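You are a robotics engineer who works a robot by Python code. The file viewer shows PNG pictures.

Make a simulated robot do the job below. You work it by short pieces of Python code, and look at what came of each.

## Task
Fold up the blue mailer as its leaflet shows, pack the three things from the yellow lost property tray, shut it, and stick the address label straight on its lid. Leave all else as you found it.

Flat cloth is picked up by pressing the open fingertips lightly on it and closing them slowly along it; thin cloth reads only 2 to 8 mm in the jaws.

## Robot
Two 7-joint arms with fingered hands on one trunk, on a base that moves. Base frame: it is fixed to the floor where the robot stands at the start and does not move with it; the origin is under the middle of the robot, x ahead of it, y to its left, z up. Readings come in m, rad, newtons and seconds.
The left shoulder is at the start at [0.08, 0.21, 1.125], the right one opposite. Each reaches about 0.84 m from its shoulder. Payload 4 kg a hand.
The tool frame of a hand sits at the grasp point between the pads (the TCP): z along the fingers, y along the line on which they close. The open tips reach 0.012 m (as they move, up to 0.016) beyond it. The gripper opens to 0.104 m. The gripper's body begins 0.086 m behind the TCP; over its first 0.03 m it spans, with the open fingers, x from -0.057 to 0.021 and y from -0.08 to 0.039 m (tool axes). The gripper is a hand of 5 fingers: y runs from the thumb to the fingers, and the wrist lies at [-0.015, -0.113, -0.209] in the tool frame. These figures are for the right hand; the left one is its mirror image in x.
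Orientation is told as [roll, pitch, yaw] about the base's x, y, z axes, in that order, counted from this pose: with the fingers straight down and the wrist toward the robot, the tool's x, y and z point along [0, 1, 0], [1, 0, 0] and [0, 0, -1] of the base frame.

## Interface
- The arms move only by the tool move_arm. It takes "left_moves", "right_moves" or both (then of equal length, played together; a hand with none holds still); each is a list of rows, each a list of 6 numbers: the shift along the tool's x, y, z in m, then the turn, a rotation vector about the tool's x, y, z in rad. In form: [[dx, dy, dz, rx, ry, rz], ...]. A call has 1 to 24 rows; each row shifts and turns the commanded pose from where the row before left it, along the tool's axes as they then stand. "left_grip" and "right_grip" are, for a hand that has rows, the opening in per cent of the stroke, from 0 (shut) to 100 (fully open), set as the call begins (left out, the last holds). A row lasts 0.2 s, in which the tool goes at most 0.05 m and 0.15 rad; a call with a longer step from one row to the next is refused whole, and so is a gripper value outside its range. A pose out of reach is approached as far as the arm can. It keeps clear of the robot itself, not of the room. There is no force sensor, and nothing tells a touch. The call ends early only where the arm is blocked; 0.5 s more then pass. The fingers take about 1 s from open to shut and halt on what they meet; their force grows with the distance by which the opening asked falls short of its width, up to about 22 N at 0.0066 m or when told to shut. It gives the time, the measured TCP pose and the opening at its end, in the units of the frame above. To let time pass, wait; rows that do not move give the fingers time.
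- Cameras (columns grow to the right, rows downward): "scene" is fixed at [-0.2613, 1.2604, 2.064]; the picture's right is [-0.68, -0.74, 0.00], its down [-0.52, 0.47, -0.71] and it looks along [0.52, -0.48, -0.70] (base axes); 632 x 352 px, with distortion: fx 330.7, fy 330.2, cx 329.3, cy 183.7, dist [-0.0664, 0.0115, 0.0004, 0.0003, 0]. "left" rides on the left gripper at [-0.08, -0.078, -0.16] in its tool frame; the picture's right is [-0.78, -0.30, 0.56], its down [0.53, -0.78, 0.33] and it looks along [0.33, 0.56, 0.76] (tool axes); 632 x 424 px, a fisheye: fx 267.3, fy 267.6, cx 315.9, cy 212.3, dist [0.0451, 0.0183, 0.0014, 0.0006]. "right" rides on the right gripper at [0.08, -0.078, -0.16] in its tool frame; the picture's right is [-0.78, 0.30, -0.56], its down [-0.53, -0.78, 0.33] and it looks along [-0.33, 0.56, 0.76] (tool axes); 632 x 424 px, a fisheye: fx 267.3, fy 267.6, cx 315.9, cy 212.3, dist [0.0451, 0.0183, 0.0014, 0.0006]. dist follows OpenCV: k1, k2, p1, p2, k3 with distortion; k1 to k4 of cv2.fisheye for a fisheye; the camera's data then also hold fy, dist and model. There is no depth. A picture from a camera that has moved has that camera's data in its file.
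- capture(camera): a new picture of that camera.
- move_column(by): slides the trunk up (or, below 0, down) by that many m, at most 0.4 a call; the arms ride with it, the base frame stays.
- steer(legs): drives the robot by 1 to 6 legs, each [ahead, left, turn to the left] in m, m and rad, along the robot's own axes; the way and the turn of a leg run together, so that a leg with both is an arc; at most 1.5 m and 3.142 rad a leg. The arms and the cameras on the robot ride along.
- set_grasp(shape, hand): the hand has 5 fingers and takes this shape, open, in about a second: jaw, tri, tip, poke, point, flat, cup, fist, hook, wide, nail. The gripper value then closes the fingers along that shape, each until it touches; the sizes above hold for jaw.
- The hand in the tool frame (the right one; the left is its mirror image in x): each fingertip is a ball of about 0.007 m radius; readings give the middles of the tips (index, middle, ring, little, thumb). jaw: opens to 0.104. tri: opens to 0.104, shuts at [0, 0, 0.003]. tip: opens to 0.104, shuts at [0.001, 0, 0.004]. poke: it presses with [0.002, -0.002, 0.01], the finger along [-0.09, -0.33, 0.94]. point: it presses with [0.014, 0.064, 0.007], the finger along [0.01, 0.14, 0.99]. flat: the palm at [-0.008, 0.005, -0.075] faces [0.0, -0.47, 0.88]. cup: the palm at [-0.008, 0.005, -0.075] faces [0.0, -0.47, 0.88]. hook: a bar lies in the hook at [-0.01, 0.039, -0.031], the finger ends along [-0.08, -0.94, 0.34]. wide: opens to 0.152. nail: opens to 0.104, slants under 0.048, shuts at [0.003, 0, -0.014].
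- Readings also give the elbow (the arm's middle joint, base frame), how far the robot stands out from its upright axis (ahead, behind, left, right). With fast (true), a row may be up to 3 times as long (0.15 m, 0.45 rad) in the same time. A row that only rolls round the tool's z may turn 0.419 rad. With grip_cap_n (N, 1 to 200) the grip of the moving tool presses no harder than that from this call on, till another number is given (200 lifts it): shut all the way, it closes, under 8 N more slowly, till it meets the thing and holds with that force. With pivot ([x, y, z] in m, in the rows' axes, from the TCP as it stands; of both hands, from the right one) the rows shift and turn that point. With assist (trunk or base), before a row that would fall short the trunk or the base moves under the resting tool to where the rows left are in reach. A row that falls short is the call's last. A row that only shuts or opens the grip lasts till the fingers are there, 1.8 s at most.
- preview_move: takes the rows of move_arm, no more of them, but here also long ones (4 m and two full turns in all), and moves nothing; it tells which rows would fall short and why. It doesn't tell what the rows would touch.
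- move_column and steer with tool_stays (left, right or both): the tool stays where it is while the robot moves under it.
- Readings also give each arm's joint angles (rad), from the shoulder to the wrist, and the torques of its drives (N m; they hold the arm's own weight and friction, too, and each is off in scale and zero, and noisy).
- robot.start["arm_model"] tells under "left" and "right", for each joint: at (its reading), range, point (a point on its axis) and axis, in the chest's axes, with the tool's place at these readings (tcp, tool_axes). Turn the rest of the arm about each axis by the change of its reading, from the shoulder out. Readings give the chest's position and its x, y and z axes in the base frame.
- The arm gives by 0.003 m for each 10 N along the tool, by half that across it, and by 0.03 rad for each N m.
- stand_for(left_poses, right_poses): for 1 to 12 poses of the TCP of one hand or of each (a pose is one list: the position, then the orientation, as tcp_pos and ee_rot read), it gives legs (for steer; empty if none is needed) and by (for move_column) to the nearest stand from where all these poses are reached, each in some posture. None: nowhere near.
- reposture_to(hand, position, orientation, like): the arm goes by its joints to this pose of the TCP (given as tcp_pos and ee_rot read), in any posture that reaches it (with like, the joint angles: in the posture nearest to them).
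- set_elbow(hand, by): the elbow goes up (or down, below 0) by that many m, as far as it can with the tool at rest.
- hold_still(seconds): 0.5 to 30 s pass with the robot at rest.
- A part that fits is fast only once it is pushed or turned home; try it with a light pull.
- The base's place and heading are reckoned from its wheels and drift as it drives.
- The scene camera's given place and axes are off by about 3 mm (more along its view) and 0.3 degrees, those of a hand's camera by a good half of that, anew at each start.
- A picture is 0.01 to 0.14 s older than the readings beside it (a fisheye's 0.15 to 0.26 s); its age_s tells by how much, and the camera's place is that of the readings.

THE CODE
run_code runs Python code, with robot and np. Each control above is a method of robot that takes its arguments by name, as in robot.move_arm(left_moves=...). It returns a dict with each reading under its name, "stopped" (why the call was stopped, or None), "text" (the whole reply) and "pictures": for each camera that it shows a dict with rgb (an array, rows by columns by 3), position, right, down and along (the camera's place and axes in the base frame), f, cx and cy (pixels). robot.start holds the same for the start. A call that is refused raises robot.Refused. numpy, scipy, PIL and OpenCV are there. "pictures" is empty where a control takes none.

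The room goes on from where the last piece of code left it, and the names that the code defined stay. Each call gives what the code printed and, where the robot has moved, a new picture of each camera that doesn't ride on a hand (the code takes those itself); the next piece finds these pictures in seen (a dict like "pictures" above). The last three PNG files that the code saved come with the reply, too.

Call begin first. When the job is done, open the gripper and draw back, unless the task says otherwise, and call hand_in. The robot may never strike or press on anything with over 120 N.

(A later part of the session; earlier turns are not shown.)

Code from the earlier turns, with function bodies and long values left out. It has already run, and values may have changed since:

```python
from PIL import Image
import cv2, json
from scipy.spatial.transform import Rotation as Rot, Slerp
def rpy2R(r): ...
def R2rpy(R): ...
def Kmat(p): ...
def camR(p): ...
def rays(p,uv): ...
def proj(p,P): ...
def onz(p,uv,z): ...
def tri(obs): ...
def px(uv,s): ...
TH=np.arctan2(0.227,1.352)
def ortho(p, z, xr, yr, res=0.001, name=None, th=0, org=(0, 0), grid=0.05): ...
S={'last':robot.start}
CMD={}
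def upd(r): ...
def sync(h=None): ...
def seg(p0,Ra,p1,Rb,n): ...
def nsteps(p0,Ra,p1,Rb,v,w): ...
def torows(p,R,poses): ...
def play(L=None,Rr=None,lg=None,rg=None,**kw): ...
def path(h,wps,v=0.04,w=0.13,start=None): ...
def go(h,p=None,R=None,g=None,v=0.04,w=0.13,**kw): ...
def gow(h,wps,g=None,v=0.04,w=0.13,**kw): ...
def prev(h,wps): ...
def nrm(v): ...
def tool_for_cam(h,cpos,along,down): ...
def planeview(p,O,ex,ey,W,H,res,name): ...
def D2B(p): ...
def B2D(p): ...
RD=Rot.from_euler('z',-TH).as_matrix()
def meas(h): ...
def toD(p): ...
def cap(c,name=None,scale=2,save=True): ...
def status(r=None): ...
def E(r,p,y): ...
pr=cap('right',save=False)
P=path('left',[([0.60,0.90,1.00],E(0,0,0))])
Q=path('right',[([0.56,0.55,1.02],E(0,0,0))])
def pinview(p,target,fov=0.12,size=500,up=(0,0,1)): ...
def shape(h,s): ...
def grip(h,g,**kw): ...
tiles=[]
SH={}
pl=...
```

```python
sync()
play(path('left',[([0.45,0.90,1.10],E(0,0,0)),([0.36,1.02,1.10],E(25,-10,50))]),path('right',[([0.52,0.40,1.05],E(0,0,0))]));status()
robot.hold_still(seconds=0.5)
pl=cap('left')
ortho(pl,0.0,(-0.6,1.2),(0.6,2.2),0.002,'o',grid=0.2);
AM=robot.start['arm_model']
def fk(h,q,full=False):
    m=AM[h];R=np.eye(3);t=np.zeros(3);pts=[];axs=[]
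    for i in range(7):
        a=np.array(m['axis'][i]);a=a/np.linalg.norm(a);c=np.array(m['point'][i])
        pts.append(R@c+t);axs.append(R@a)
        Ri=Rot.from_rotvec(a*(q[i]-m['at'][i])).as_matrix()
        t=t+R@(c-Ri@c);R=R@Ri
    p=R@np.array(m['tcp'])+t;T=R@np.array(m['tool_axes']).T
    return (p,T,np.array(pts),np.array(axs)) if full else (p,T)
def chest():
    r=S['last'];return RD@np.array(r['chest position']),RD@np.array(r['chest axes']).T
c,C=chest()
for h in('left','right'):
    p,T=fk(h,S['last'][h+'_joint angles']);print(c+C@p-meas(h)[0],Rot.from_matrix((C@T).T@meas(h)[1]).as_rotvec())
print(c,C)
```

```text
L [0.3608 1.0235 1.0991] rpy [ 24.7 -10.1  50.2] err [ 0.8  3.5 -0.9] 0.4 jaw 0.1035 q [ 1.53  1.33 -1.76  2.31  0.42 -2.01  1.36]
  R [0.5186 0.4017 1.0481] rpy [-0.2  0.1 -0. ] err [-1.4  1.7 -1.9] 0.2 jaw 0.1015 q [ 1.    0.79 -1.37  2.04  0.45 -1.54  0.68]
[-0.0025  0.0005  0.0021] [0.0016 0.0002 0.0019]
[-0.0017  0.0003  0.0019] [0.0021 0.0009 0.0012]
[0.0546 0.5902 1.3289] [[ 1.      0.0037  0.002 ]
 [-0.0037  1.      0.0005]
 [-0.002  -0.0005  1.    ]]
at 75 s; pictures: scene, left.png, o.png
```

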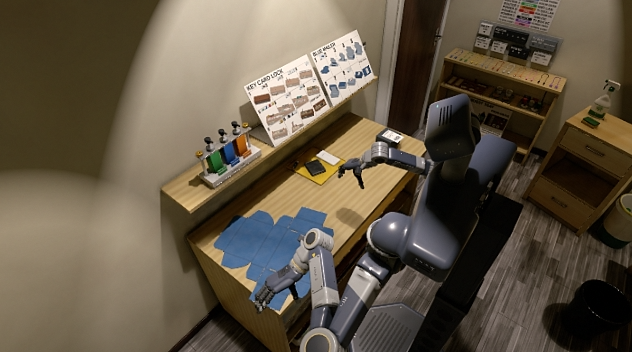

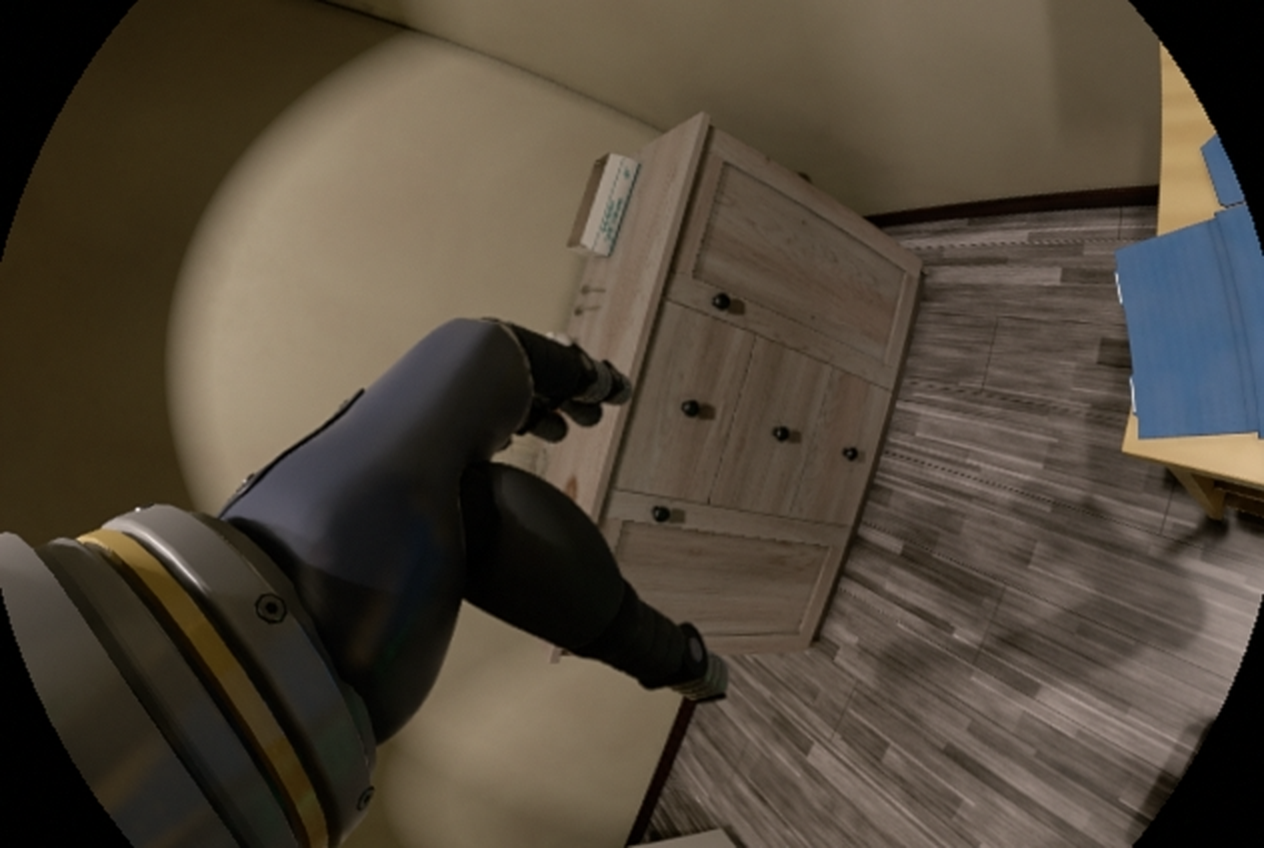

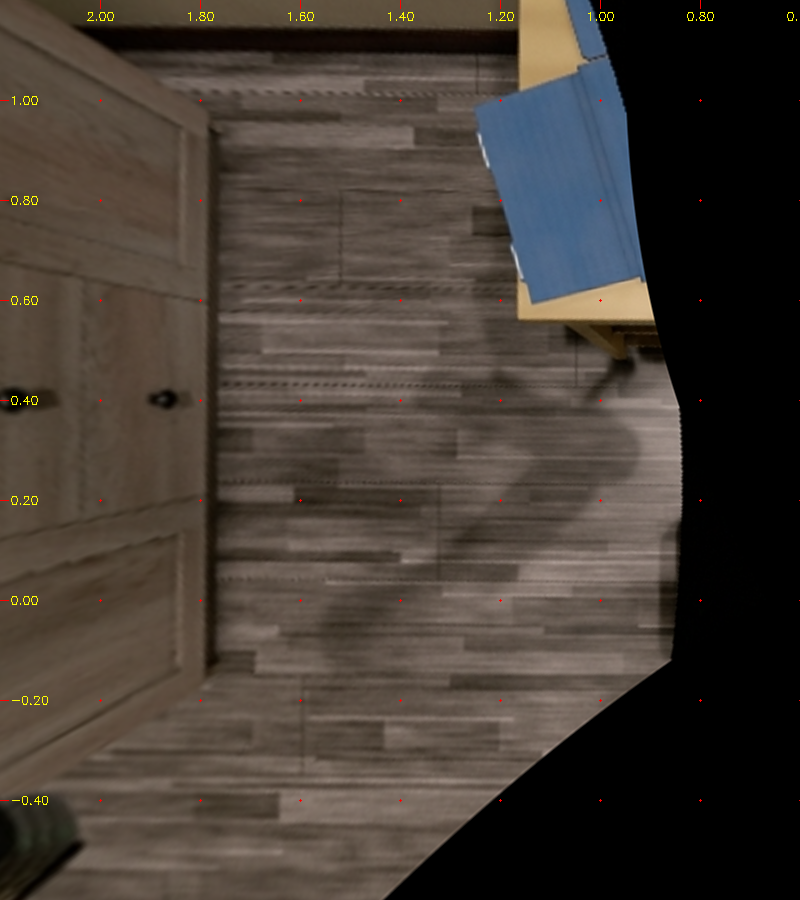

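```python
go('left',[0.48,0.88,1.10],E(0,0,0))
upd(robot.steer(legs=[[0,0.22,0]]));sync();upd(robot.move_column(by=-0.07));sync();status();print(chest()[0])
VIEWS=[]
def snap(h):
    p=cap(h,save=False);p['tcp'],p['R']=meas(h);p['h']=h;return p
def still(t=0.5): upd(robot.hold_still(seconds=t))
def both(pl_,Rl,pr_,Rr_,v=0.04,w=0.13,**kw):
    A=path('left',[(pl_,Rl)],v,w);B=path('right',[(pr_,Rr_)],v,w);n=max(len(A),len(B))
    A=seg(*CMD['left'],*A[-1],n);B=seg(*CMD['right'],*B[-1],n)
    return play(A,B,**kw)
for a,b in [(([0.55,0.95,1.00],E(0,0,0)),([0.55,0.48,1.00],E(0,0,0))),
            (([0.62,0.90,0.90],E(0,0,0)),([0.62,0.52,0.90],E(0,0,0))),
            (([0.55,0.90,0.90],E(-20,0,-25)),([0.55,0.52,0.90],E(20,0,25))),
            (([0.50,0.88,0.92],E(0,-20,10)),([0.50,0.54,0.92],E(0,-20,-10))),
            (([0.68,0.88,0.95],E(-10,15,-20)),([0.68,0.55,0.95],E(10,15,20)))]:
    both(*a,*b);still();sync();VIEWS+=[snap('left'),snap('right')]
status()
Image.fromarray(np.vstack([np.hstack([v['rgb'][::2,::2] for v in VIEWS[i::2]]) for i in(0,1)])).save('v.png')
```

```text
L [0.4793 1.1046 1.0294] rpy [-0.1  0.  -0.1] err [0. 0. 0.] 0.0 jaw 0.1035 q [ 1.49  1.31 -1.5   2.15  1.   -1.24  0.66]
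  R [0.5216 0.6241 0.9791] rpy [-0.1  0.1  0. ] err [0. 0. 0.] 0.0 jaw 0.1015 q [ 1.    0.8  -1.36  2.04  0.46 -1.55  0.69]
[0.057  0.8093 1.2542]
  L [0.6828 0.8803 0.9476] rpy [-10.1  15.1 -20. ] err [0. 0. 0.] 0.0 jaw 0.1035 q [ 0.28  1.19 -1.12  0.93  1.07 -1.26  0.25]
  R [0.6805 0.5508 0.9491] rpy [10.  15.2 19.9] err [0. 0. 0.] 0.0 jaw 0.1015 q [ 0.65  1.28 -1.29  0.88  1.38 -1.24 -0.12]
at 93 s; pictures: scene, v.png
```

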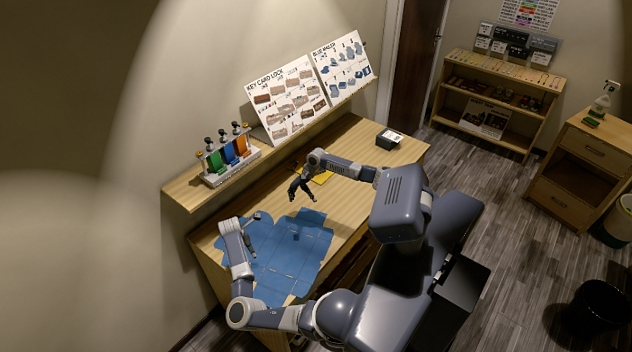

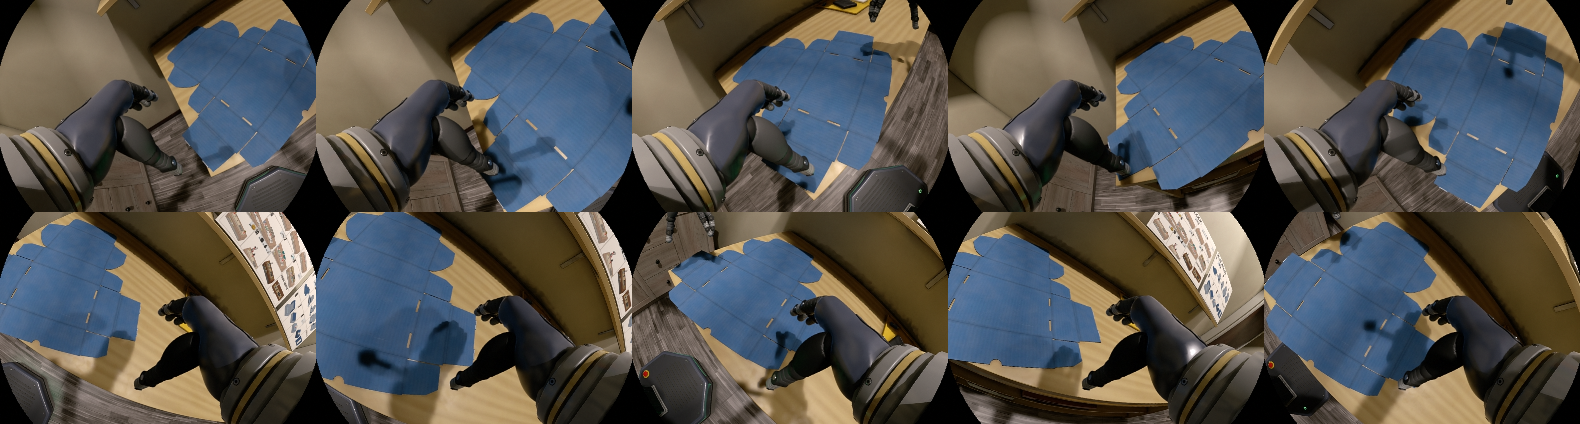

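```python
from scipy.optimize import least_squares
def blue(rgb):
    f=rgb.astype(np.float32)+4
    return np.clip(((f[...,2]-f[...,0])/(f[...,2]+f[...,0])+0.3)/0.6,0,1)
def patch(p,c,z,half,res=0.0004):
    a=np.arange(-half,half+1e-9,res);X,Y=np.meshgrid(c[0]+a,c[1]+a,indexing='ij')
    uv=proj(p,np.stack([X,Y,np.full_like(X,z)],-1).reshape(-1,3)).astype(np.float32).reshape(len(a),len(a),2)
    return cv2.remap(blue(p['rgb']),uv[...,0],uv[...,1],cv2.INTER_CUBIC,borderValue=-1),uv
F0=np.array([[.624,.835],[.546,.811],[.690,.615],[.611,.591],[.477,.671],[.765,.470],[.628,.431],[.547,.492],[.594,.507],[.93,.623],[.797,.648],[.80,.568],[.829,.957],[.733,.868],[.69,.932],[.642,.917],[.877,.609],[.507,.51],[.577,.575],[.729,.621],[.659,.851],[.508,.806],[.748,.555]])
F0[:,1]+=0.002
Z0=0.786;obs=[]
for j,c in enumerate(F0):
    cand=[]
    for i,v in enumerate(VIEWS):
        P,uv=patch(v,c,Z0,0.022)
        if uv.min()<2 or uv[...,0].max()>629 or uv[...,1].max()>421 or np.hypot(*(uv.reshape(-1,2)-[316,212]).T).max()>305: continue
        cand.append((i,P,uv))
    # reference: the view that agrees best with the others
    best=None
    for i,P,uv in cand:
        T=P[25:-25,25:-25];o=[]
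        if T.std()<0.05: continue
        for k,Q,_ in cand:
            m=cv2.matchTemplate(Q,T,cv2.TM_CCOEFF_NORMED);a,b=np.unravel_index(m.argmax(),m.shape)
            if m.max()>0.88 and 0<a<m.shape[0]-1 and 0<b<m.shape[1]-1:
                da=0.5*(m[a-1,b]-m[a+1,b])/(m[a-1,b]-2*m[a,b]+m[a+1,b]);db=0.5*(m[a,b-1]-m[a,b+1])/(m[a,b-1]-2*m[a,b]+m[a,b+1])
                w=c+np.array([a+da-25,b+db-25])*0.0004
                o.append((j,k,proj(VIEWS[k],[[w[0],w[1],Z0]])[0]))
        if best is None or len(o)>len(best): best=o
    if best and len(best)>2: obs+=best
print(len(obs))
def corr(p,x):
    q=dict(p);C=camR(p)@Rot.from_rotvec(x[3:6]).as_matrix()
    q['position']=p['position']+camR(p)@x[:3];q['right'],q['down'],q['along']=C.T
    return q
nV=len(VIEWS)
def res(x):
    z=x[12];F=x[13:13+2*len(F0)].reshape(-1,2);dv=x[13+2*len(F0):].reshape(nV,6)
    cams=[corr(v,(x[:6] if v['h']=='left' else x[6:12])+dv[i]) for i,v in enumerate(VIEWS)]
    r=[(proj(cams[k],[[*F[j],z]])[0]-uv)/0.4 for j,k,uv in obs]
    sg=np.array([.002]*3+[.003]*3)
    return np.r_[np.ravel(r),x[:6]/sg,x[6:12]/sg,(dv/np.array([.0005]*3+[.0015]*3)).ravel(),(F-F0).ravel()/0.05]
x0=np.r_[np.zeros(12),Z0,F0.ravel(),np.zeros(6*nV)]
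s=least_squares(res,x0,loss='soft_l1',x_scale=1e-3)
print(s.x[:13]);print(np.abs(res(x0)[:2*len(obs)]).mean()*.4,np.abs(s.fun[:2*len(obs)]).mean()*.4);print(s.x[13+2*len(F0):].reshape(nV,6)*1000)
CC={'left':s.x[:6].copy(),'right':s.x[6:12].copy()};ZB=s.x[12]
DV=s.x[13+2*len(F0):].reshape(nV,6)
```

```text
159
[ 0.0003  0.0012  0.0017 -0.0051  0.0012 -0.0003  0.0012 -0.0034 -0.0003 -0.      0.0013 -0.004   0.7837]
1.4322014222858943 0.21600702458520296
[[-0.1447  0.3081 -0.5376 -0.3769  0.7122 -0.7374]
 [ 0.0731 -0.0716 -0.4164  0.5132 -1.1409 -0.4882]
 [ 0.7318  0.3661  0.0558  0.1799  1.0403  1.2249]
 [ 0.3202  0.1156 -0.1435 -0.0748  0.8451  0.1505]
 [ 0.143  -0.0171  0.0581 -0.9969  0.0114  0.7613]
 [-0.0005 -0.3533  0.0925 -0.064   0.233  -0.3407]
 [-0.257  -0.0731  0.1097 -0.4827 -0.3866 -1.5895]
 [-0.5429 -0.1499  0.0668  0.0949 -0.3478  0.283 ]
 [-0.1704 -0.6824  0.2525  0.9953 -1.0615  0.0579]
 [ 0.0921  0.3424  0.3472 -0.4704  0.622  -0.2368]]
at 93 s; pictures: none, as the robot has not moved
```

```python
def cap(c,name=None,scale=2,save=True):
    r=robot.capture(camera=c)
    p=toD(r['pictures'][c])
    if c in CC: p=corr(p,CC[c])
    if save:
        im=Image.fromarray(p['rgb'])
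        im.resize((im.width*scale,im.height*scale),Image.LANCZOS).save((name or c)+'.png')
    return p
VC=[corr(v,CC[v['h']]+DV[i]) for i,v in enumerate(VIEWS)]
Fx=s.x[13:13+2*len(F0)].reshape(-1,2);print(Fx[:4])
def mosaic(org,th,xr,yr,res):
    ims=[]
    for v in VC:
        im=ortho(v,ZB,xr,yr,res,None,th=th,org=org,grid=0).astype(np.float32)
        im[im.sum(-1)<25]=np.nan;ims.append(im)
    return np.nan_to_num(np.nanmedian(ims,0)).astype(np.uint8)
import warnings;warnings.simplefilter('ignore')
org=(0.617,0.7135);th=np.radians(16.2)
M=mosaic(org,th,(-0.16,0.38),(-0.29,0.29),0.0004)
def grid(im,xr,yr,res,step=0.01):
    im=im.copy()
    for gx in np.arange(np.ceil(xr[0]/step)*step,xr[1],step):
        r=int(round((xr[1]-gx)/res))
        if abs(gx/0.02-round(gx/0.02))<1e-3: cv2.putText(im,'%d'%round(gx*1000),(2,r+4),0,0.4,(255,255,0),1)
        for gy in np.arange(np.ceil(yr[0]/step)*step,yr[1],step):
            cc=int(round((yr[1]-gy)/res))
            if 0<=r<im.shape[0] and 0<=cc<im.shape[1]:
                im[r,cc]=(255,255,255)
                if abs(gx/0.05-round(gx/0.05))<1e-3 and abs(gy/0.05-round(gy/0.05))<1e-3: cv2.circle(im,(cc,r),2,(255,0,0),-1)
    for gy in np.arange(np.ceil(yr[0]/0.02)*0.02,yr[1],0.02):
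        cv2.putText(im,'%d'%round(gy*1000),(int((yr[1]-gy)/res)-12,12),0,0.4,(255,255,0),1)
    return im
Image.fromarray(grid(M,(-0.16,0.38),(-0.29,0.29),0.0004)).save('m.png')
g=M.astype(float).sum(-1)
from scipy.signal import find_peaks
from scipy.ndimage import gaussian_filter1d as g1
def prof(xa,xb,ya,yb,ax):
    r0,r1=int((0.38-xb)/0.0004),int((0.38-xa)/0.0004);c0,c1=int((0.29-yb)/0.0004),int((0.29-ya)/0.0004)
    v=g[r0:r1,c0:c1].mean(1 if ax=='x' else 0);b=blue(M)[r0:r1,c0:c1].mean(1 if ax=='x' else 0)
    d=g1(v,8)-g1(v,1);pk=find_peaks(d,height=2.5)[0];e=np.where(np.diff(b>0.55))[0]
    f=(lambda i:0.38-(r0+i)*0.0004) if ax=='x' else (lambda i:0.29-(c0+i)*0.0004)
    print(ax,(xa,xb,ya,yb),'creases',np.round(f(pk)*1000,1),'edges',np.round(f(e+.5)*1000,1))
prof(-0.16,0.379,0.03,0.07,'x');prof(-0.16,0.379,-0.07,-0.03,'x')
for a in [(-0.01,0.01),(0.03,0.045),(-0.045,-0.03),(0.09,0.12),(-0.12,-0.09),(0.24,0.26),(0.31,0.33)]: prof(*a,-0.289,0.289,'y')
for a in [(0.21,0.25),(-0.25,-0.21),(0.14,0.17),(-0.17,-0.14),(-0.114,-0.111)]: prof(-0.16,0.2,*a,'x')
```

```text
[[0.6218 0.8385]
 [0.5435 0.814 ]
 [0.6884 0.6183]
 [0.6096 0.5939]]
x (-0.16, 0.379, 0.03, 0.07) creases [ 360.8  296.8  147.6   75.6  -77.2 -148.8 -156. ] edges [ 363.  -150.2]
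x (-0.16, 0.379, -0.07, -0.03) creases [ 360.4  349.6  298.   149.2   76.8  -76.  -147.6] edges [ 361.  -148.6]
y (-0.01, 0.01, -0.289, 0.289) creases [ 281.6  277.2  257.2  250.4  242.8  234.4  224.8  218.   204.4  197.2  184.   176.8  168.8  161.2  154.   146.   124.8  114.4  106.8   99.2   91.6   83.2
   76.    68.4   61.6   53.6   46.    38.4   30.8   14.8   -0.    -8.   -16.   -23.2  -31.2  -39.2  -76.8  -92.  -100.  -115.6 -128.4 -188.4 -195.2 -226.8
 -232.4 -240.4 -258.  -264.  -283.6] edges [ 276.2 -265.8]
y (0.03, 0.045, -0.289, 0.289) creases [ 279.6  273.6  269.2  262.8  248.8  240.4  233.6  226.   218.   204.8  197.6  184.8  176.8  169.6  162.   154.4  146.4  139.2  124.8  121.2  114.8  107.2
   99.2   92.    84.    76.    68.4   61.6   54.    46.    38.8   30.8   22.8    0.8  -15.2  -23.2  -31.2  -38.4  -53.2  -60.8 -104.8 -111.6 -144.8 -159.2
 -165.6 -188.4 -195.6 -208.8 -231.6 -264. ] edges [ 276.6  121.4  115.8 -106.2 -111.4 -266.6]
y (-0.045, -0.03, -0.289, 0.289) creases [ 278.8  272.8  248.8  239.6  225.2  204.   197.2  184.4  176.4  168.8  160.8  153.6  146.   138.4  124.   121.2  114.4  106.4   98.8   83.6   75.6   67.6
   60.4   53.2   44.4   37.2   30.    22.4   15.6    6.8   -0.8   -8.   -16.   -24.   -39.2  -46.8  -68.8  -77.2 -100.4 -106.  -112.4 -115.6 -128.4 -136.8
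 -144.8 -151.2 -166.4 -174.8 -179.2 -190.  -196.  -208.8 -210.4 -224.8 -228.4 -231.6 -233.2 -265.6 -283.6] edges [ 276.6  120.2  115.  -107.  -112.2 -267.8]
y (0.09, 0.12, -0.289, 0.289) creases [ 259.6  252.   242.   231.2  213.2  211.6  192.8  182.4  159.6  158.8  152.   144.   135.6  122.8  101.2   93.2   85.6   77.6   62.4   54.8   46.8   39.6
   32.4   24.4   16.4    1.6   -6.4  -13.6  -28.8  -75.2  -98.4 -111.6 -157.6 -181.2] edges [ 193.8 -182.6]
y (-0.12, -0.09, -0.289, 0.289) creases [ 276.   268.4  258.4  250.4  244.   239.6  223.2  218.4  191.2  178.4  170.8  163.2  155.6  148.   140.4  132.8  120.   108.   100.4   92.4   85.2   77.6
   70.    54.8   47.2   39.2   31.2   24.    16.     8.4    0.8   -6.8  -14.   -21.6  -28.8  -36.8  -44.   -52.   -59.6  -67.6  -75.2  -83.2  -90.8  -98.4
 -114.  -126.  -134.  -141.6 -166.  -171.6 -184.4 -226.8 -232.  -238.  -264.4] edges [ 192.2 -185.8]
y (0.24, 0.26, -0.289, 0.289) creases [ 279.6  276.   265.6  258.   255.2  253.6  240.4  238.4  222.4  197.2  190.4  188.   178.4  173.2  164.4  142.4  126.8  116.4   96.    80.8   73.6   57.6
    4.8   -2.8  -10.8  -25.6  -48.8 -101.6 -131.6 -163.2] edges [ 179.4 -164.2]
y (0.31, 0.33, -0.289, 0.289) creases [ 286.   277.6  274.4  265.6  256.8  251.6  240.8  237.6  170.   110.8   62.4   24.8   -6.4  -21.6  -94.8 -104.8 -127.2 -136.4 -139.6 -159.2] edges [273.8 271.8 270.2 111.8 -95.8]
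x (-0.16, 0.2, 0.21, 0.25) creases [ 168.   154.4  140.4  125.2  122.8  119.6  107.2   83.2   78.4   75.2   71.6   62.    53.2   12.   -74.  -101.6 -108.8 -126.8 -134.4 -139.2 -150.4] edges [ 69. -75.]
x (-0.16, 0.2, -0.25, -0.21) creases [ 171.6   72.8  -26.4  -35.6  -48.4  -58.   -60.   -62.8  -68.   -84.4 -118.4 -149.6] edges [ 73.8 -69.4]
x (-0.16, 0.2, 0.14, 0.17) creases [ 191.6  165.6  162.   141.2   77.2  -78.4  -82.8 -136.8 -148.8 -158.8] edges [ 176.6  142.2  -80.2  -81.4 -148.6]
x (-0.16, 0.2, -0.17, -0.14) creases [ 195.6  143.6   80.8   15.6  -34.8  -75.6  -78.8 -142. ] edges [ 199.8  144.2 -142.2]
x (-0.16, 0.2, -0.114, -0.111) creases [ 181.6  169.6  154.4  146.    99.6   81.2   76.    56.8   53.2   50.4   39.2   34.4   29.6   27.2   13.2  -23.6  -34.8  -37.6  -41.6  -45.6  -47.2  -49.2
  -57.6  -75.2 -116.  -128.  -147.2] edges [ 154.2  148.2  -25.8  -53.4 -147.8]
at 93 s; pictures: m.png
```

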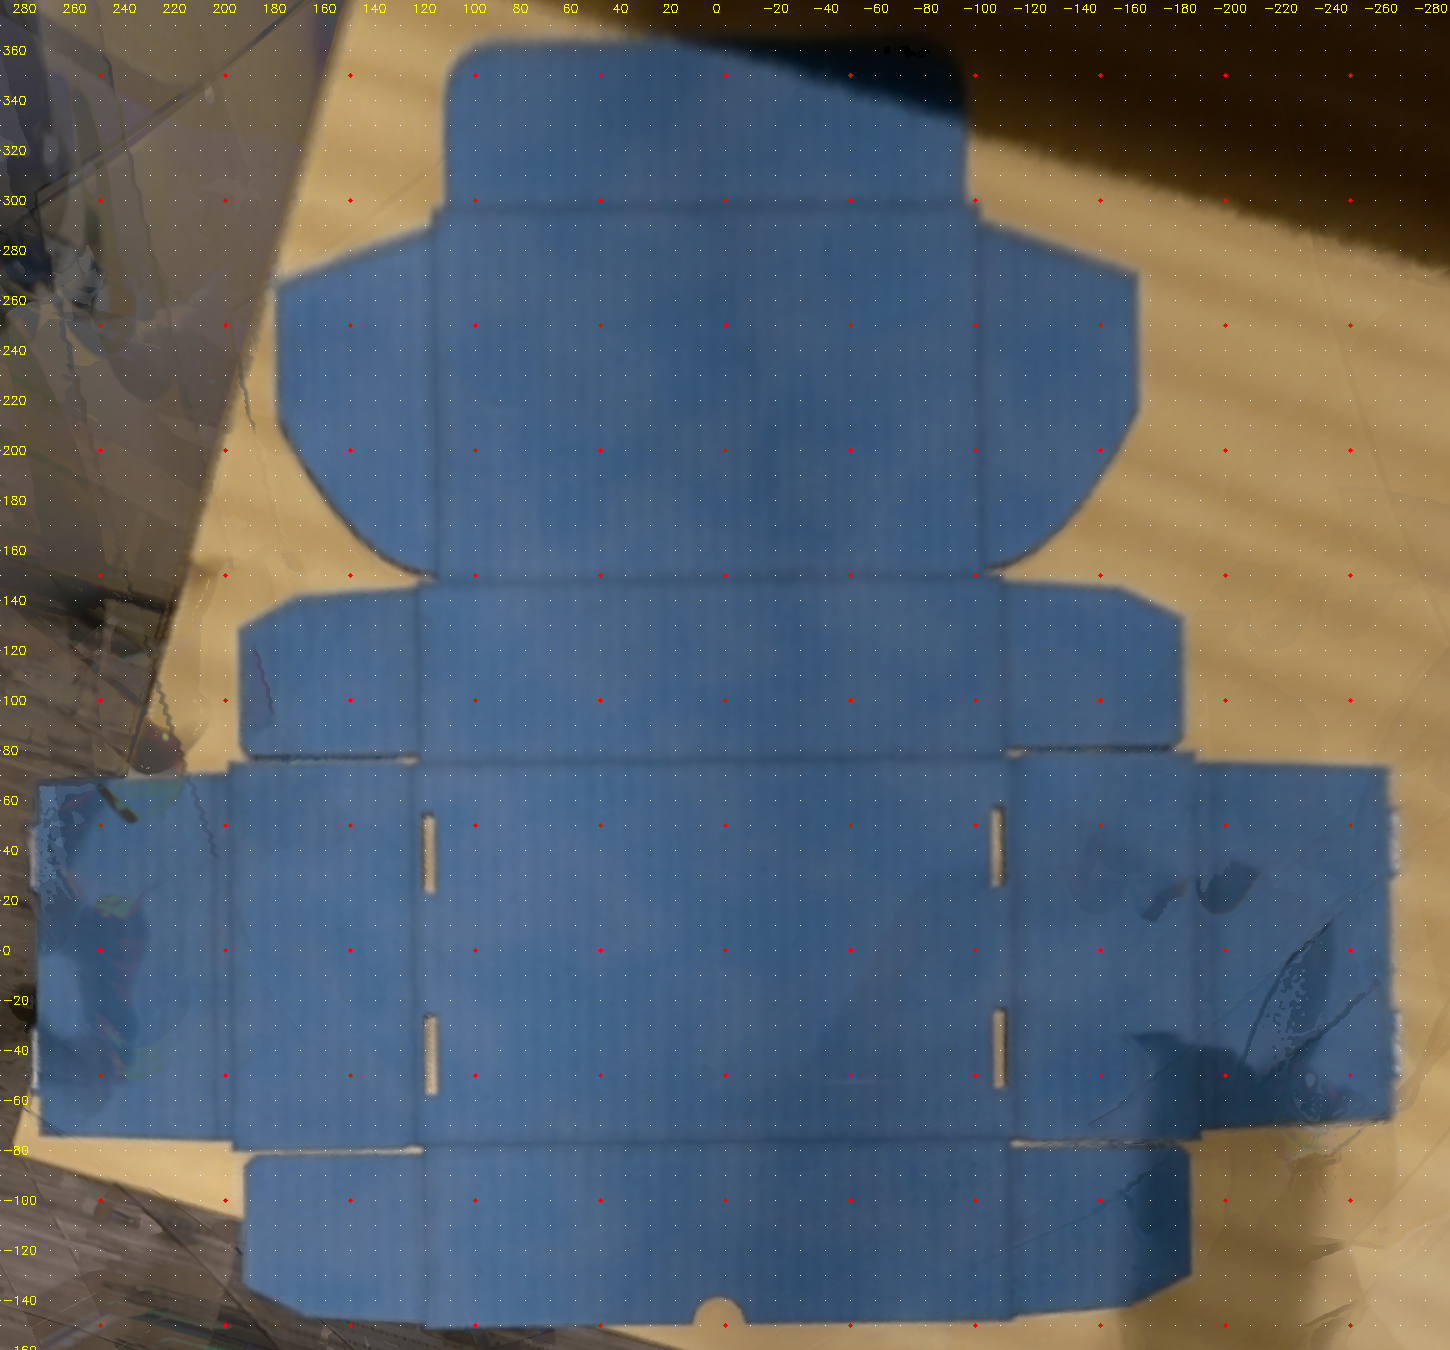

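```python
def mir(P,sx=1,sy=1): return np.array(P,float)*[sx,sy]
PAN={}
def addp(n,par,poly,a=None,b=None): PAN[n]=dict(par=par,poly=np.array(poly,float)/1000,a=None if a is None else np.array(a,float)/1000,out=b)
addp('base',None,[(76.4,120),(76.4,-120),(-76.4,-120),(-76.4,120)])
addp('F','base',[(-76.4,117),(-149.4,117),(-149.4,10),(-142,7),(-139,0),(-142,-7),(-149.4,-10),(-149.4,-117),(-76.4,-117)],(-76.4,0),(-1,0))
addp('B','base',[(76.4,117),(148.4,117),(148.4,-117),(76.4,-117)],(76.4,0),(1,0))
addp('lid','B',[(148.4,109),(297.4,109),(297.4,-109),(148.4,-109)],(148.4,0),(1,0))
addp('tuck','lid',[(297.4,104),(348,104),(358,99.5),(362.5,89),(362.5,-89),(358,-99.5),(348,-104),(297.4,-104)],(297.4,0),(1,0))
for sd,sy in(('L',1),('R',-1)):
    ear=[(80,117),(80,184),(84,188.5),(131,188.5),(143,164),(146.5,117)]
    addp('eB'+sd,'B',mir(ear,1,sy),(0,117*sy),(0,sy));addp('eF'+sd,'F',mir(ear,-1,sy),(0,117*sy),(0,sy))
    addp('S'+sd,'base',mir([(77.5,120),(77.5,193),(-77.5,193),(-77.5,120)],1,sy),(0,120*sy),(0,sy))
    addp('T'+sd,'S'+sd,mir([(73.5,193),(73.5,200),(-73.5,200),(-73.5,193)],1,sy),(0,193*sy),(0,sy))
    addp('I'+sd,'T'+sd,mir([(73.5,200),(70.5,269.5),(-70.5,269.5),(-73.5,200)],1,sy),(0,200*sy),(0,sy))
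    addp('w'+sd,'lid',mir([(150.5,109),(156,127),(170,143),(190,158),(213,172),(269,172),(290,109)],1,sy),(0,109*sy),(0,sy))
ST={k:0. for k in PAN if k!='base'}
ST.update(x=0.617-0.0045*np.sin(th),y=0.7135+0.0045*np.cos(th),z=0.783,yaw=16.2-0.65,roll=0.,pitch=0.)
def frames(st):
    T={'base':(Rot.from_euler('xyz',[st['roll'],st['pitch'],st['yaw']],degrees=True).as_matrix(),np.array([st['x'],st['y'],st['z']]))}
    for n,d in PAN.items():
        if n=='base': continue
        R,t=T[d['par']];a=np.r_[d['a'],0];ax=np.cross(np.r_[d['out'],0],[0,0,1])
        Ri=Rot.from_rotvec(ax*np.radians(st[n])).as_matrix()
        T[n]=(R@Ri,t+R@(a-Ri@a))
    return T
def PT(n,x,y,z=0,st=None):
    R,t=frames(st or ST)[n];return t+R@np.array([x,y,z])/1000
def polys(st):
    T=frames(st);return {n:np.c_[d['poly'],np.zeros(len(d['poly']))]@T[n][0].T+T[n][1] for n,d in PAN.items()}
def dens(P,k=8): 
    Q=np.roll(P,-1,0);return np.concatenate([np.linspace(a,b,k,endpoint=False) for a,b in zip(P,Q)])
def overlay(p,st=None,name=None,scale=2,pts=None,crop=None,gam=0.8):
    st=st or ST
    im=np.array(Image.fromarray((255*(p['rgb']/255.)**gam).astype(np.uint8)).resize((p['rgb'].shape[1]*scale,p['rgb'].shape[0]*scale),Image.LANCZOS))
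    for n,P in polys(st).items():
        uv=(proj(p,dens(P))+0.5)*scale-0.5
        col=(255,60,60) if n[0] in'FBb' else (0,255,0) if n[0]=='e' else (255,255,0) if n[0] in 'STI' else (255,0,255)
        cv2.polylines(im,[np.round(uv*16).astype(np.int32)],True,col,1,cv2.LINE_AA,4)
    if pts is not None:
        for u in (proj(p,pts)+0.5)*scale-0.5: cv2.circle(im,tuple(int(x) for x in u),3,(0,255,255),-1)
    if crop: im=im[crop[1]:crop[3],crop[0]:crop[2]]
    if name: Image.fromarray(im).save(name+'.png')
    return im
def tips(h):
    p,R=meas(h);return p+np.array(S['last'][h+'_fingertips'])@R.T
def MX(h,v): return np.array(v,float)*([1,1,1] if h=='right' else [-1,1,1])
PTIP=np.array([0.0135,0.059,0.003])
def at(h,tip,R,off=None):
    return np.array(tip,float)-R@MX(h,PTIP if off is None else off),R
shape('left','point');shape('right','point');sync()
RL=E(0,0,-20);RR=E(0,0,35)
a=PT('base',0,40,40);b=PT('base',0,-160,40)
both(*at('left',a,RL),*at('right',b,RR));still();status()
print(tips('left')[0],a,tips('right')[0],b)
pl=cap('left',save=False);pr=cap('right',save=False)
overlay(pl,name='l',pts=tips('left'));overlay(pr,name='r',pts=tips('right'));
```

```text
L [0.5525 0.7884 0.8253] rpy [  0.1  -0.2 -19.8] err [-1.7 -0.8 -0.7] 0.3 point 0.0 q [ 0.38  0.75 -1.51  1.46  0.27 -1.07  0.86]
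  R [0.6195 0.517  0.827 ] rpy [-0.2 -0.2 35. ] err [ 1.4 -1.8  1. ] 0.3 point 0.0002 q [ 1.03  0.92 -1.44  1.17  1.29 -0.87 -0.64]
[0.6073 0.754  0.8262] [0.605  0.7564 0.823 ] [0.6599 0.5611 0.823 ] [0.6586 0.5637 0.823 ]
at 99 s; pictures: scene, l.png, r.png
```

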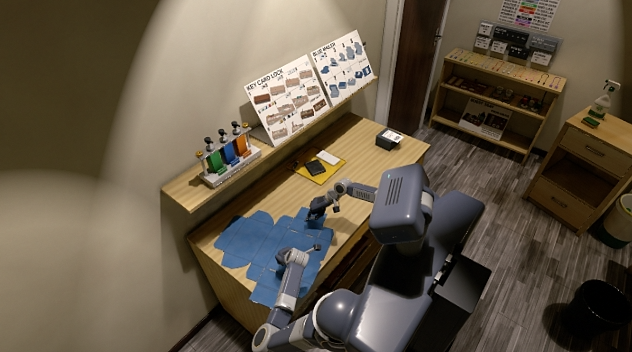

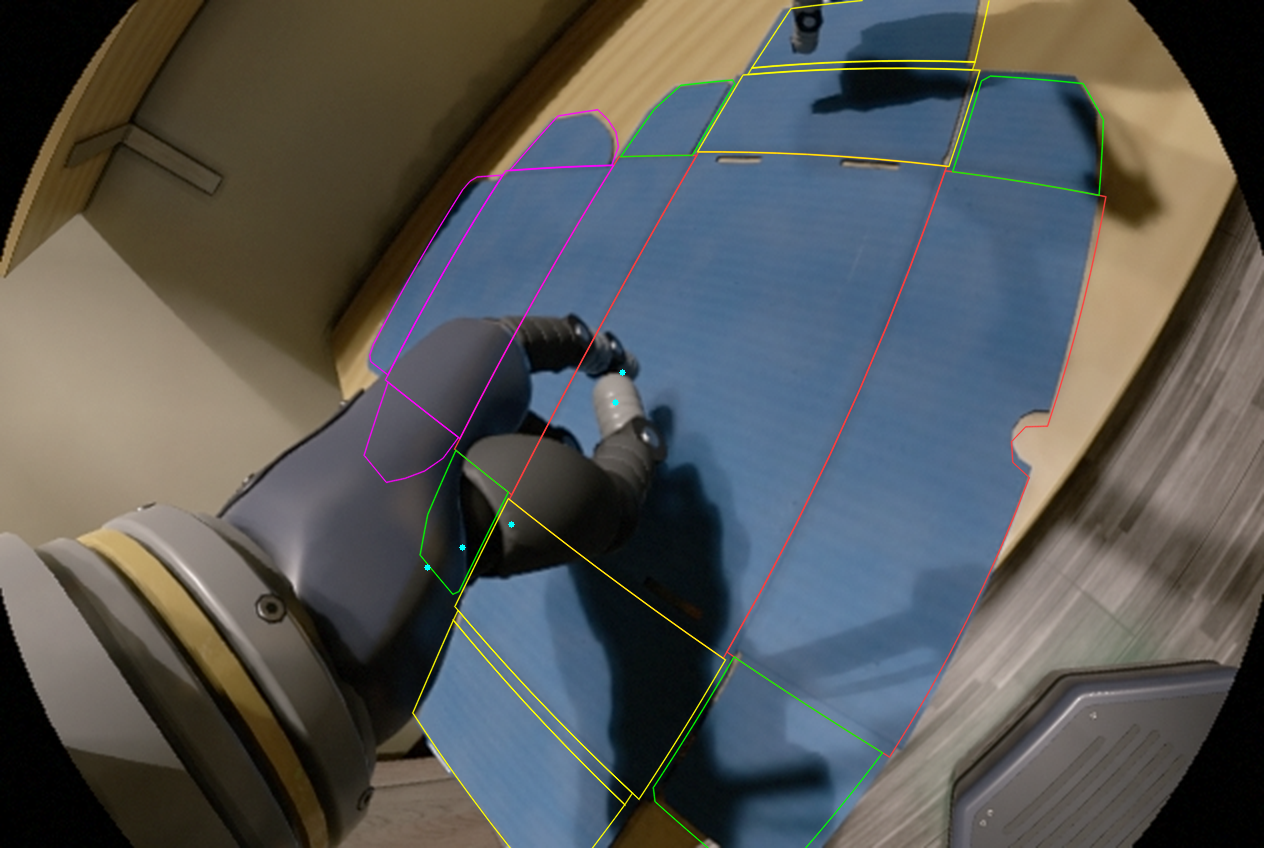

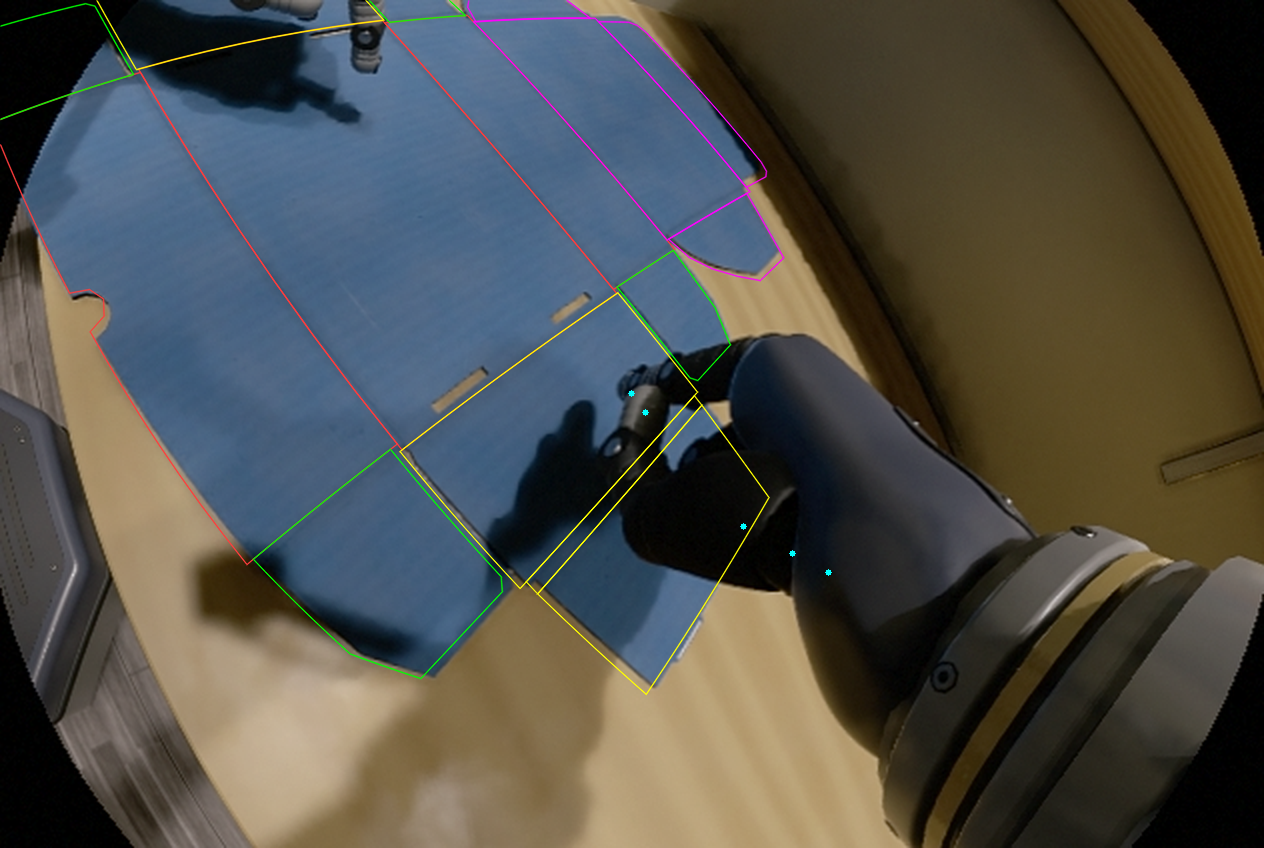

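```python
ST['yaw']=16.85
sync()
def shift(dl=None,dr=None,v=0.04,**kw):
    A=path('left',[(CMD['left'][0]+dl,None)],v) if dl is not None else None
    B=path('right',[(CMD['right'][0]+dr,None)],v) if dr is not None else None
    if A and B:
        n=max(len(A),len(B));A=seg(*CMD['left'],*A[-1],n);B=seg(*CMD['right'],*B[-1],n)
    return play(A,B,**kw)
def rep(h):
    r=S['last'];print(h[0],'cmdz %.4f'%CMD[h][0][2],'err',np.round((meas(h)[0]-CMD[h][0])*1000,1),'tip',tips(h)[0],'tool',np.round(np.array(r[h+'_fingertips'][0])*1000,1),'tq',np.array(r[h+'_joint torques']))
shift([0,0,0.797-tips('left')[0][2]],[0,0,0.797-tips('right')[0][2]]);rep('left');rep('right')
for i in range(7):
    shift([0,0,-0.0015],[0,0,-0.0015]);rep('left');rep('right')
```

```text
l cmdz 0.7961 err [-0.7 -1.9  0.2] tip [0.6065 0.752  0.7971] tool [-13.8  63.2  -0.7] tq [ 1.22  7.2   2.2   3.08 -0.78  0.66  0.19]
r cmdz 0.8010 err [-2.  -1.1 -0.6] tip [0.6579 0.56   0.7964] tool [13.  58.4  4.1] tq [ 1.03 11.69  2.82  2.82  0.29  0.57  0.19]
l cmdz 0.7946 err [0.4 0.2 1.3] tip [0.6076 0.7541 0.7968] tool [-13.8  63.2  -0.7] tq [ 0.68  7.03  2.43  3.13 -0.63  0.72  0.15]
r cmdz 0.7995 err [-1.2  0.4 -0.4] tip [0.6587 0.5615 0.7951] tool [13.  58.4  4.1] tq [ 0.56 11.86  4.03  2.99  0.42  0.53  0.09]
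l cmdz 0.7931 err [-0.6 -0.1  0.8] tip [0.6066 0.7539 0.7948] tool [-13.8  63.2  -0.7] tq [-0.11  7.67  2.46  2.99 -0.63  0.65  0.2 ]
r cmdz 0.7980 err [-2.   0.8 -0.9] tip [0.6579 0.5619 0.7931] tool [13.  58.4  4.1] tq [ 0.42 12.13  3.27  2.81  0.36  0.61  0.13]
l cmdz 0.7916 err [0.2 0.3 0.6] tip [0.6075 0.7543 0.7931] tool [-13.8  63.2  -0.7] tq [ 0.32  7.16  2.37  3.15 -0.58  0.73  0.16]
r cmdz 0.7965 err [-1.6  0.9  0.5] tip [0.6583 0.562  0.793 ] tool [13.  58.4  4.1] tq [-0.03 12.86  3.05  2.84  0.3   0.67  0.16]
l cmdz 0.7901 err [-0.7  0.  -0.1] tip [0.6066 0.754  0.7909] tool [-13.8  63.2  -0.7] tq [ 0.39  7.25  2.45  3.07 -0.62  0.7   0.15]
r cmdz 0.7950 err [-1.5  0.2 -0.7] tip [0.6584 0.5613 0.7903] tool [13.  58.4  4.1] tq [-0.02 11.77  3.53  3.27  0.41  0.7   0.11]
l cmdz 0.7886 err [-0.6  0.3  0.4] tip [0.6067 0.7543 0.7899] tool [-13.8  63.2  -0.7] tq [ 0.49  7.    2.31  3.29 -0.68  0.67  0.21]
r cmdz 0.7935 err [-2.5 -1.1 -0.9] tip [0.6573 0.56   0.7886] tool [13.  58.4  4.1] tq [ 0.69 11.59  3.21  1.82  0.41  0.58  0.19]
l cmdz 0.7871 err [-1.   0.9  0.8] tip [0.6062 0.7548 0.7888] tool [-13.8  63.2  -0.7] tq [-0.12  7.26  2.29  2.68 -0.59  0.6   0.16]
r cmdz 0.7920 err [-2.1 -1.3  0.1] tip [0.6577 0.5598 0.7881] tool [13.  58.4  4.1] tq [ 0.24 11.38  3.17  3.16  0.35  0.53  0.09]
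l cmdz 0.7856 err [0.2 1.8 3.2] tip [0.6074 0.7557 0.7901] tool [-13.8  63.2  -0.7] tq [ 0.82  6.2   1.47  2.31 -0.55  0.47  0.18]
r cmdz 0.7905 err [-2.5  0.  -1. ] tip [0.6593 0.5639 0.7895] tool [14.1 61.6  0.1] tq [ 0.25 12.11  2.87  2.48  0.46  0.61  0.13]
at 104 s; pictures: scene
```

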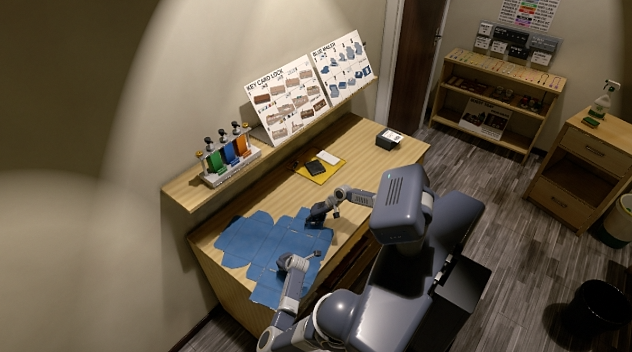

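```python
def force(h,tq0,pt=None):
    r=S['last'];c,C=chest();p,T,pts,axs=fk(h,r[h+'_joint angles'],True)
    x=C.T@((tips(h)[0] if pt is None else pt)-c)
    J=np.cross(axs,x-pts);w=1/np.array([.5,.5,.5,.3,.08,.06,.04])
    return -C@np.linalg.lstsq(J*w[:,None],(np.array(r[h+'_joint torques'])-tq0)*w,rcond=None)[0]
TQ={'left':np.array([0.3,7.2,2.37,3.1,-0.63,0.69,0.17]),'right':np.array([0.3,12.0,3.3,2.95,0.37,0.62,0.14])}
for i in range(2):
    shift([0,0,-0.001],[0,0,-0.0025]);rep('left');rep('right');print(force('left',TQ['left']),force('right',TQ['right']))
```

```text
l cmdz 0.7846 err [0.  0.7 2.2] tip [0.6072 0.7546 0.7881] tool [-13.8  63.2  -0.7] tq [ 0.15  6.31  1.81  1.9  -0.53  0.3   0.16]
r cmdz 0.7880 err [-2.6  0.2  0.4] tip [0.6593 0.564  0.7885] tool [14.1 61.6  0.1] tq [-0.3  11.65  2.74  2.16  0.32  0.48  0.12]
[-0.9421 -0.0061  3.1388] [-0.545  -0.5889  2.0305]
l cmdz 0.7836 err [-0.   1.   2.9] tip [0.6071 0.7549 0.788 ] tool [-13.8  63.2  -0.7] tq [ 0.05  6.33  1.42  1.52 -0.32  0.2   0.16]
r cmdz 0.7855 err [-2.1  0.3  2.6] tip [0.6604 0.5637 0.7878] tool [13.4 61.8  0.9] tq [-0.39 10.37  2.06  1.41  0.09  0.38  0.05]
[-0.9056  0.2958  4.4084] [-1.8272 -1.2079  5.3306]
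at 105 s; pictures: scene
```

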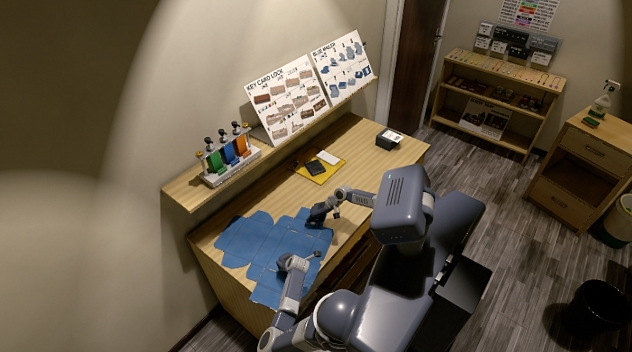

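```python
def rigid(hs,c0,c1,dyaw,n,rot_hand=True,dz=0,**kw):
    out={}
    for h in hs:
        p,R=CMD[h];tp=tips(h)[0].copy();P=[]
        for k in range(1,n+1):
            f=k/n;Q=Rot.from_euler('z',dyaw*f,degrees=True).as_matrix()
            c=np.r_[np.array(c0)+(np.array(c1)-c0)*f,0];o=np.r_[c0,0]
            if rot_hand: P.append((c+Q@(p-o)+[0,0,dz*f],Q@R))
            else: P.append((p+(c+Q@(tp-o)-tp)+[0,0,dz*f],R))
        out[h]=P
    return play(out.get('left'),out.get('right'),**kw)
shift([0,0,0.0005],[0,0,0.001])
rigid(['left','right'],np.array([ST['x'],ST['y']]),[0.54,0.885],-ST['yaw'],20,rot_hand=False);status()
print(tips('left')[0],tips('right')[0])
ST.update(x=0.54,y=0.885,yaw=0)
shift([0,0,0.03],[0,0,0.03]);sync()
both([0.50,1.10,0.95],E(0,0,-15),[0.50,0.66,0.95],E(0,0,15));still();sync()
pl=cap('left',save=False);pr=cap('right',save=False)
overlay(pl,name='l');overlay(pr,name='r');
```

```text
L [0.488  0.9584 0.7883] rpy [ -0.2  -0.9 -20. ] err [0.3 2.  4.2] 0.8 point 0.0002 q [ 1.26  0.78 -2.08  1.72  0.29 -0.76  0.66]
  R [0.4949 0.6788 0.7859] rpy [-0.2 -0.5 34.9] err [-2.4  1.4 -0.6] 0.3 point 0.0001 q [ 1.34  0.52 -1.85  1.66  0.58 -0.85 -0.13]
[0.5427 0.9238 0.79  ] [0.539  0.7263 0.7857]
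at 114 s; pictures: scene, l.png, r.png
```

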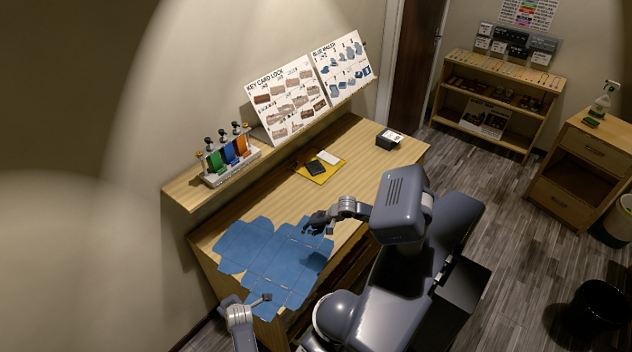

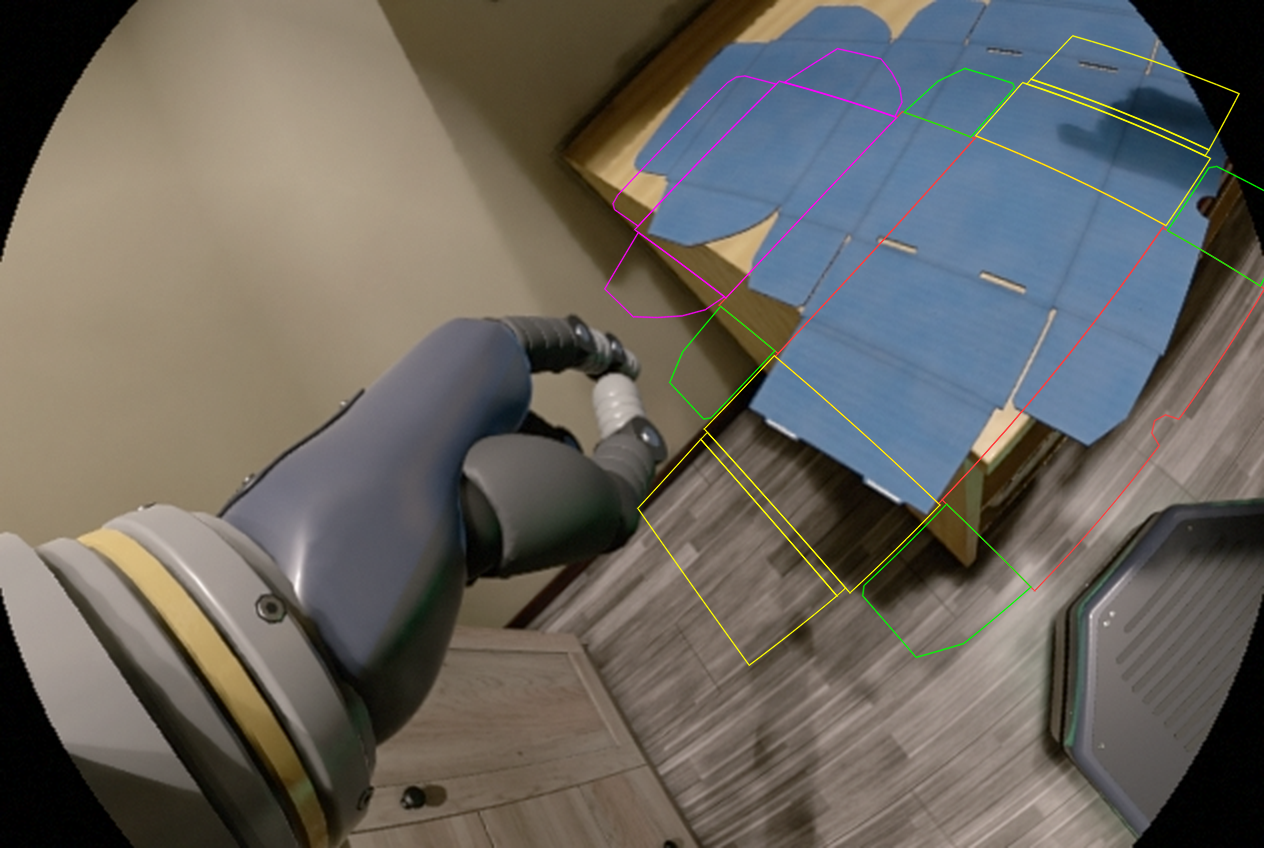

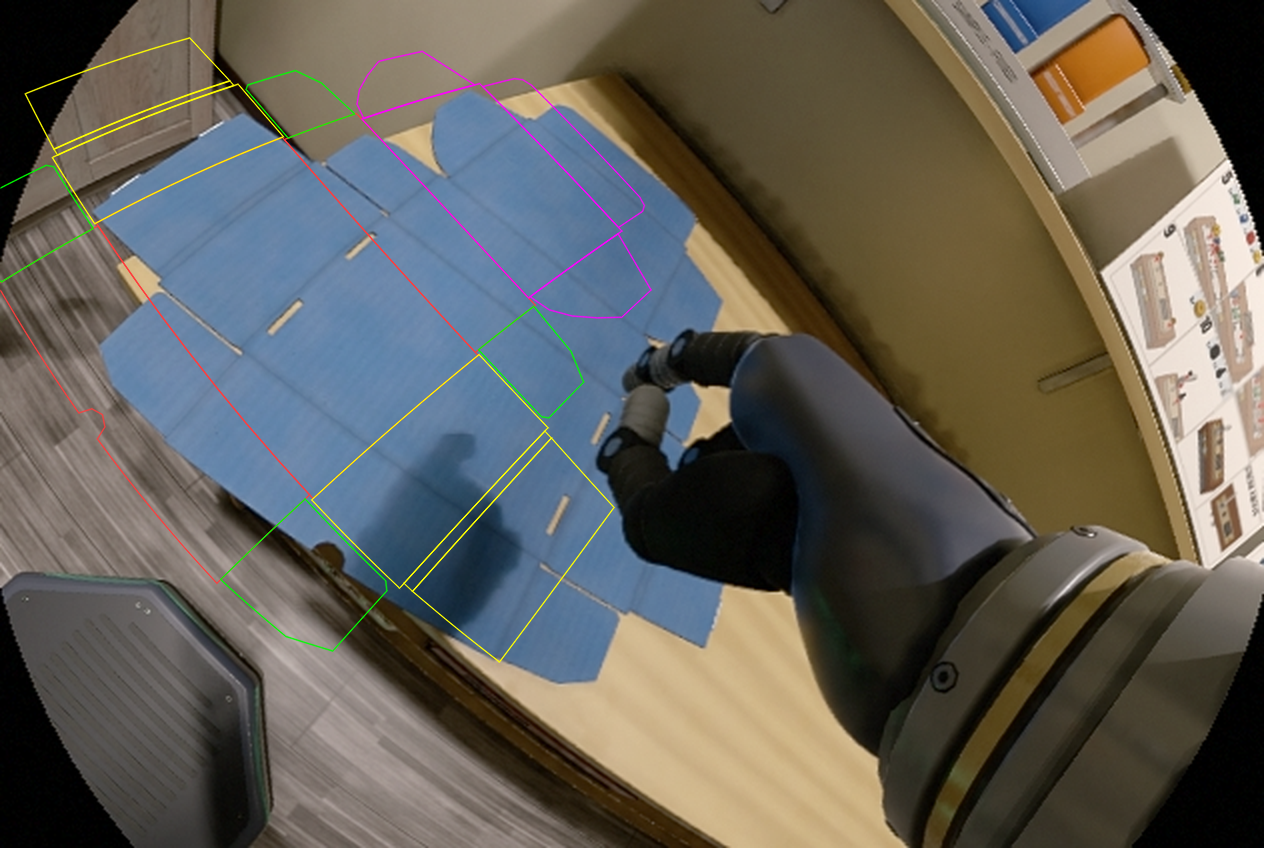

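```python
from matplotlib.path import Path as MPath
```

```text
Traceback (most recent call last):
  File "code21", line 2, in <module>
    from matplotlib.path import Path as MPath
ModuleNotFoundError: No module named 'matplotlib'
at 114 s; pictures: none, as the robot has not moved
```

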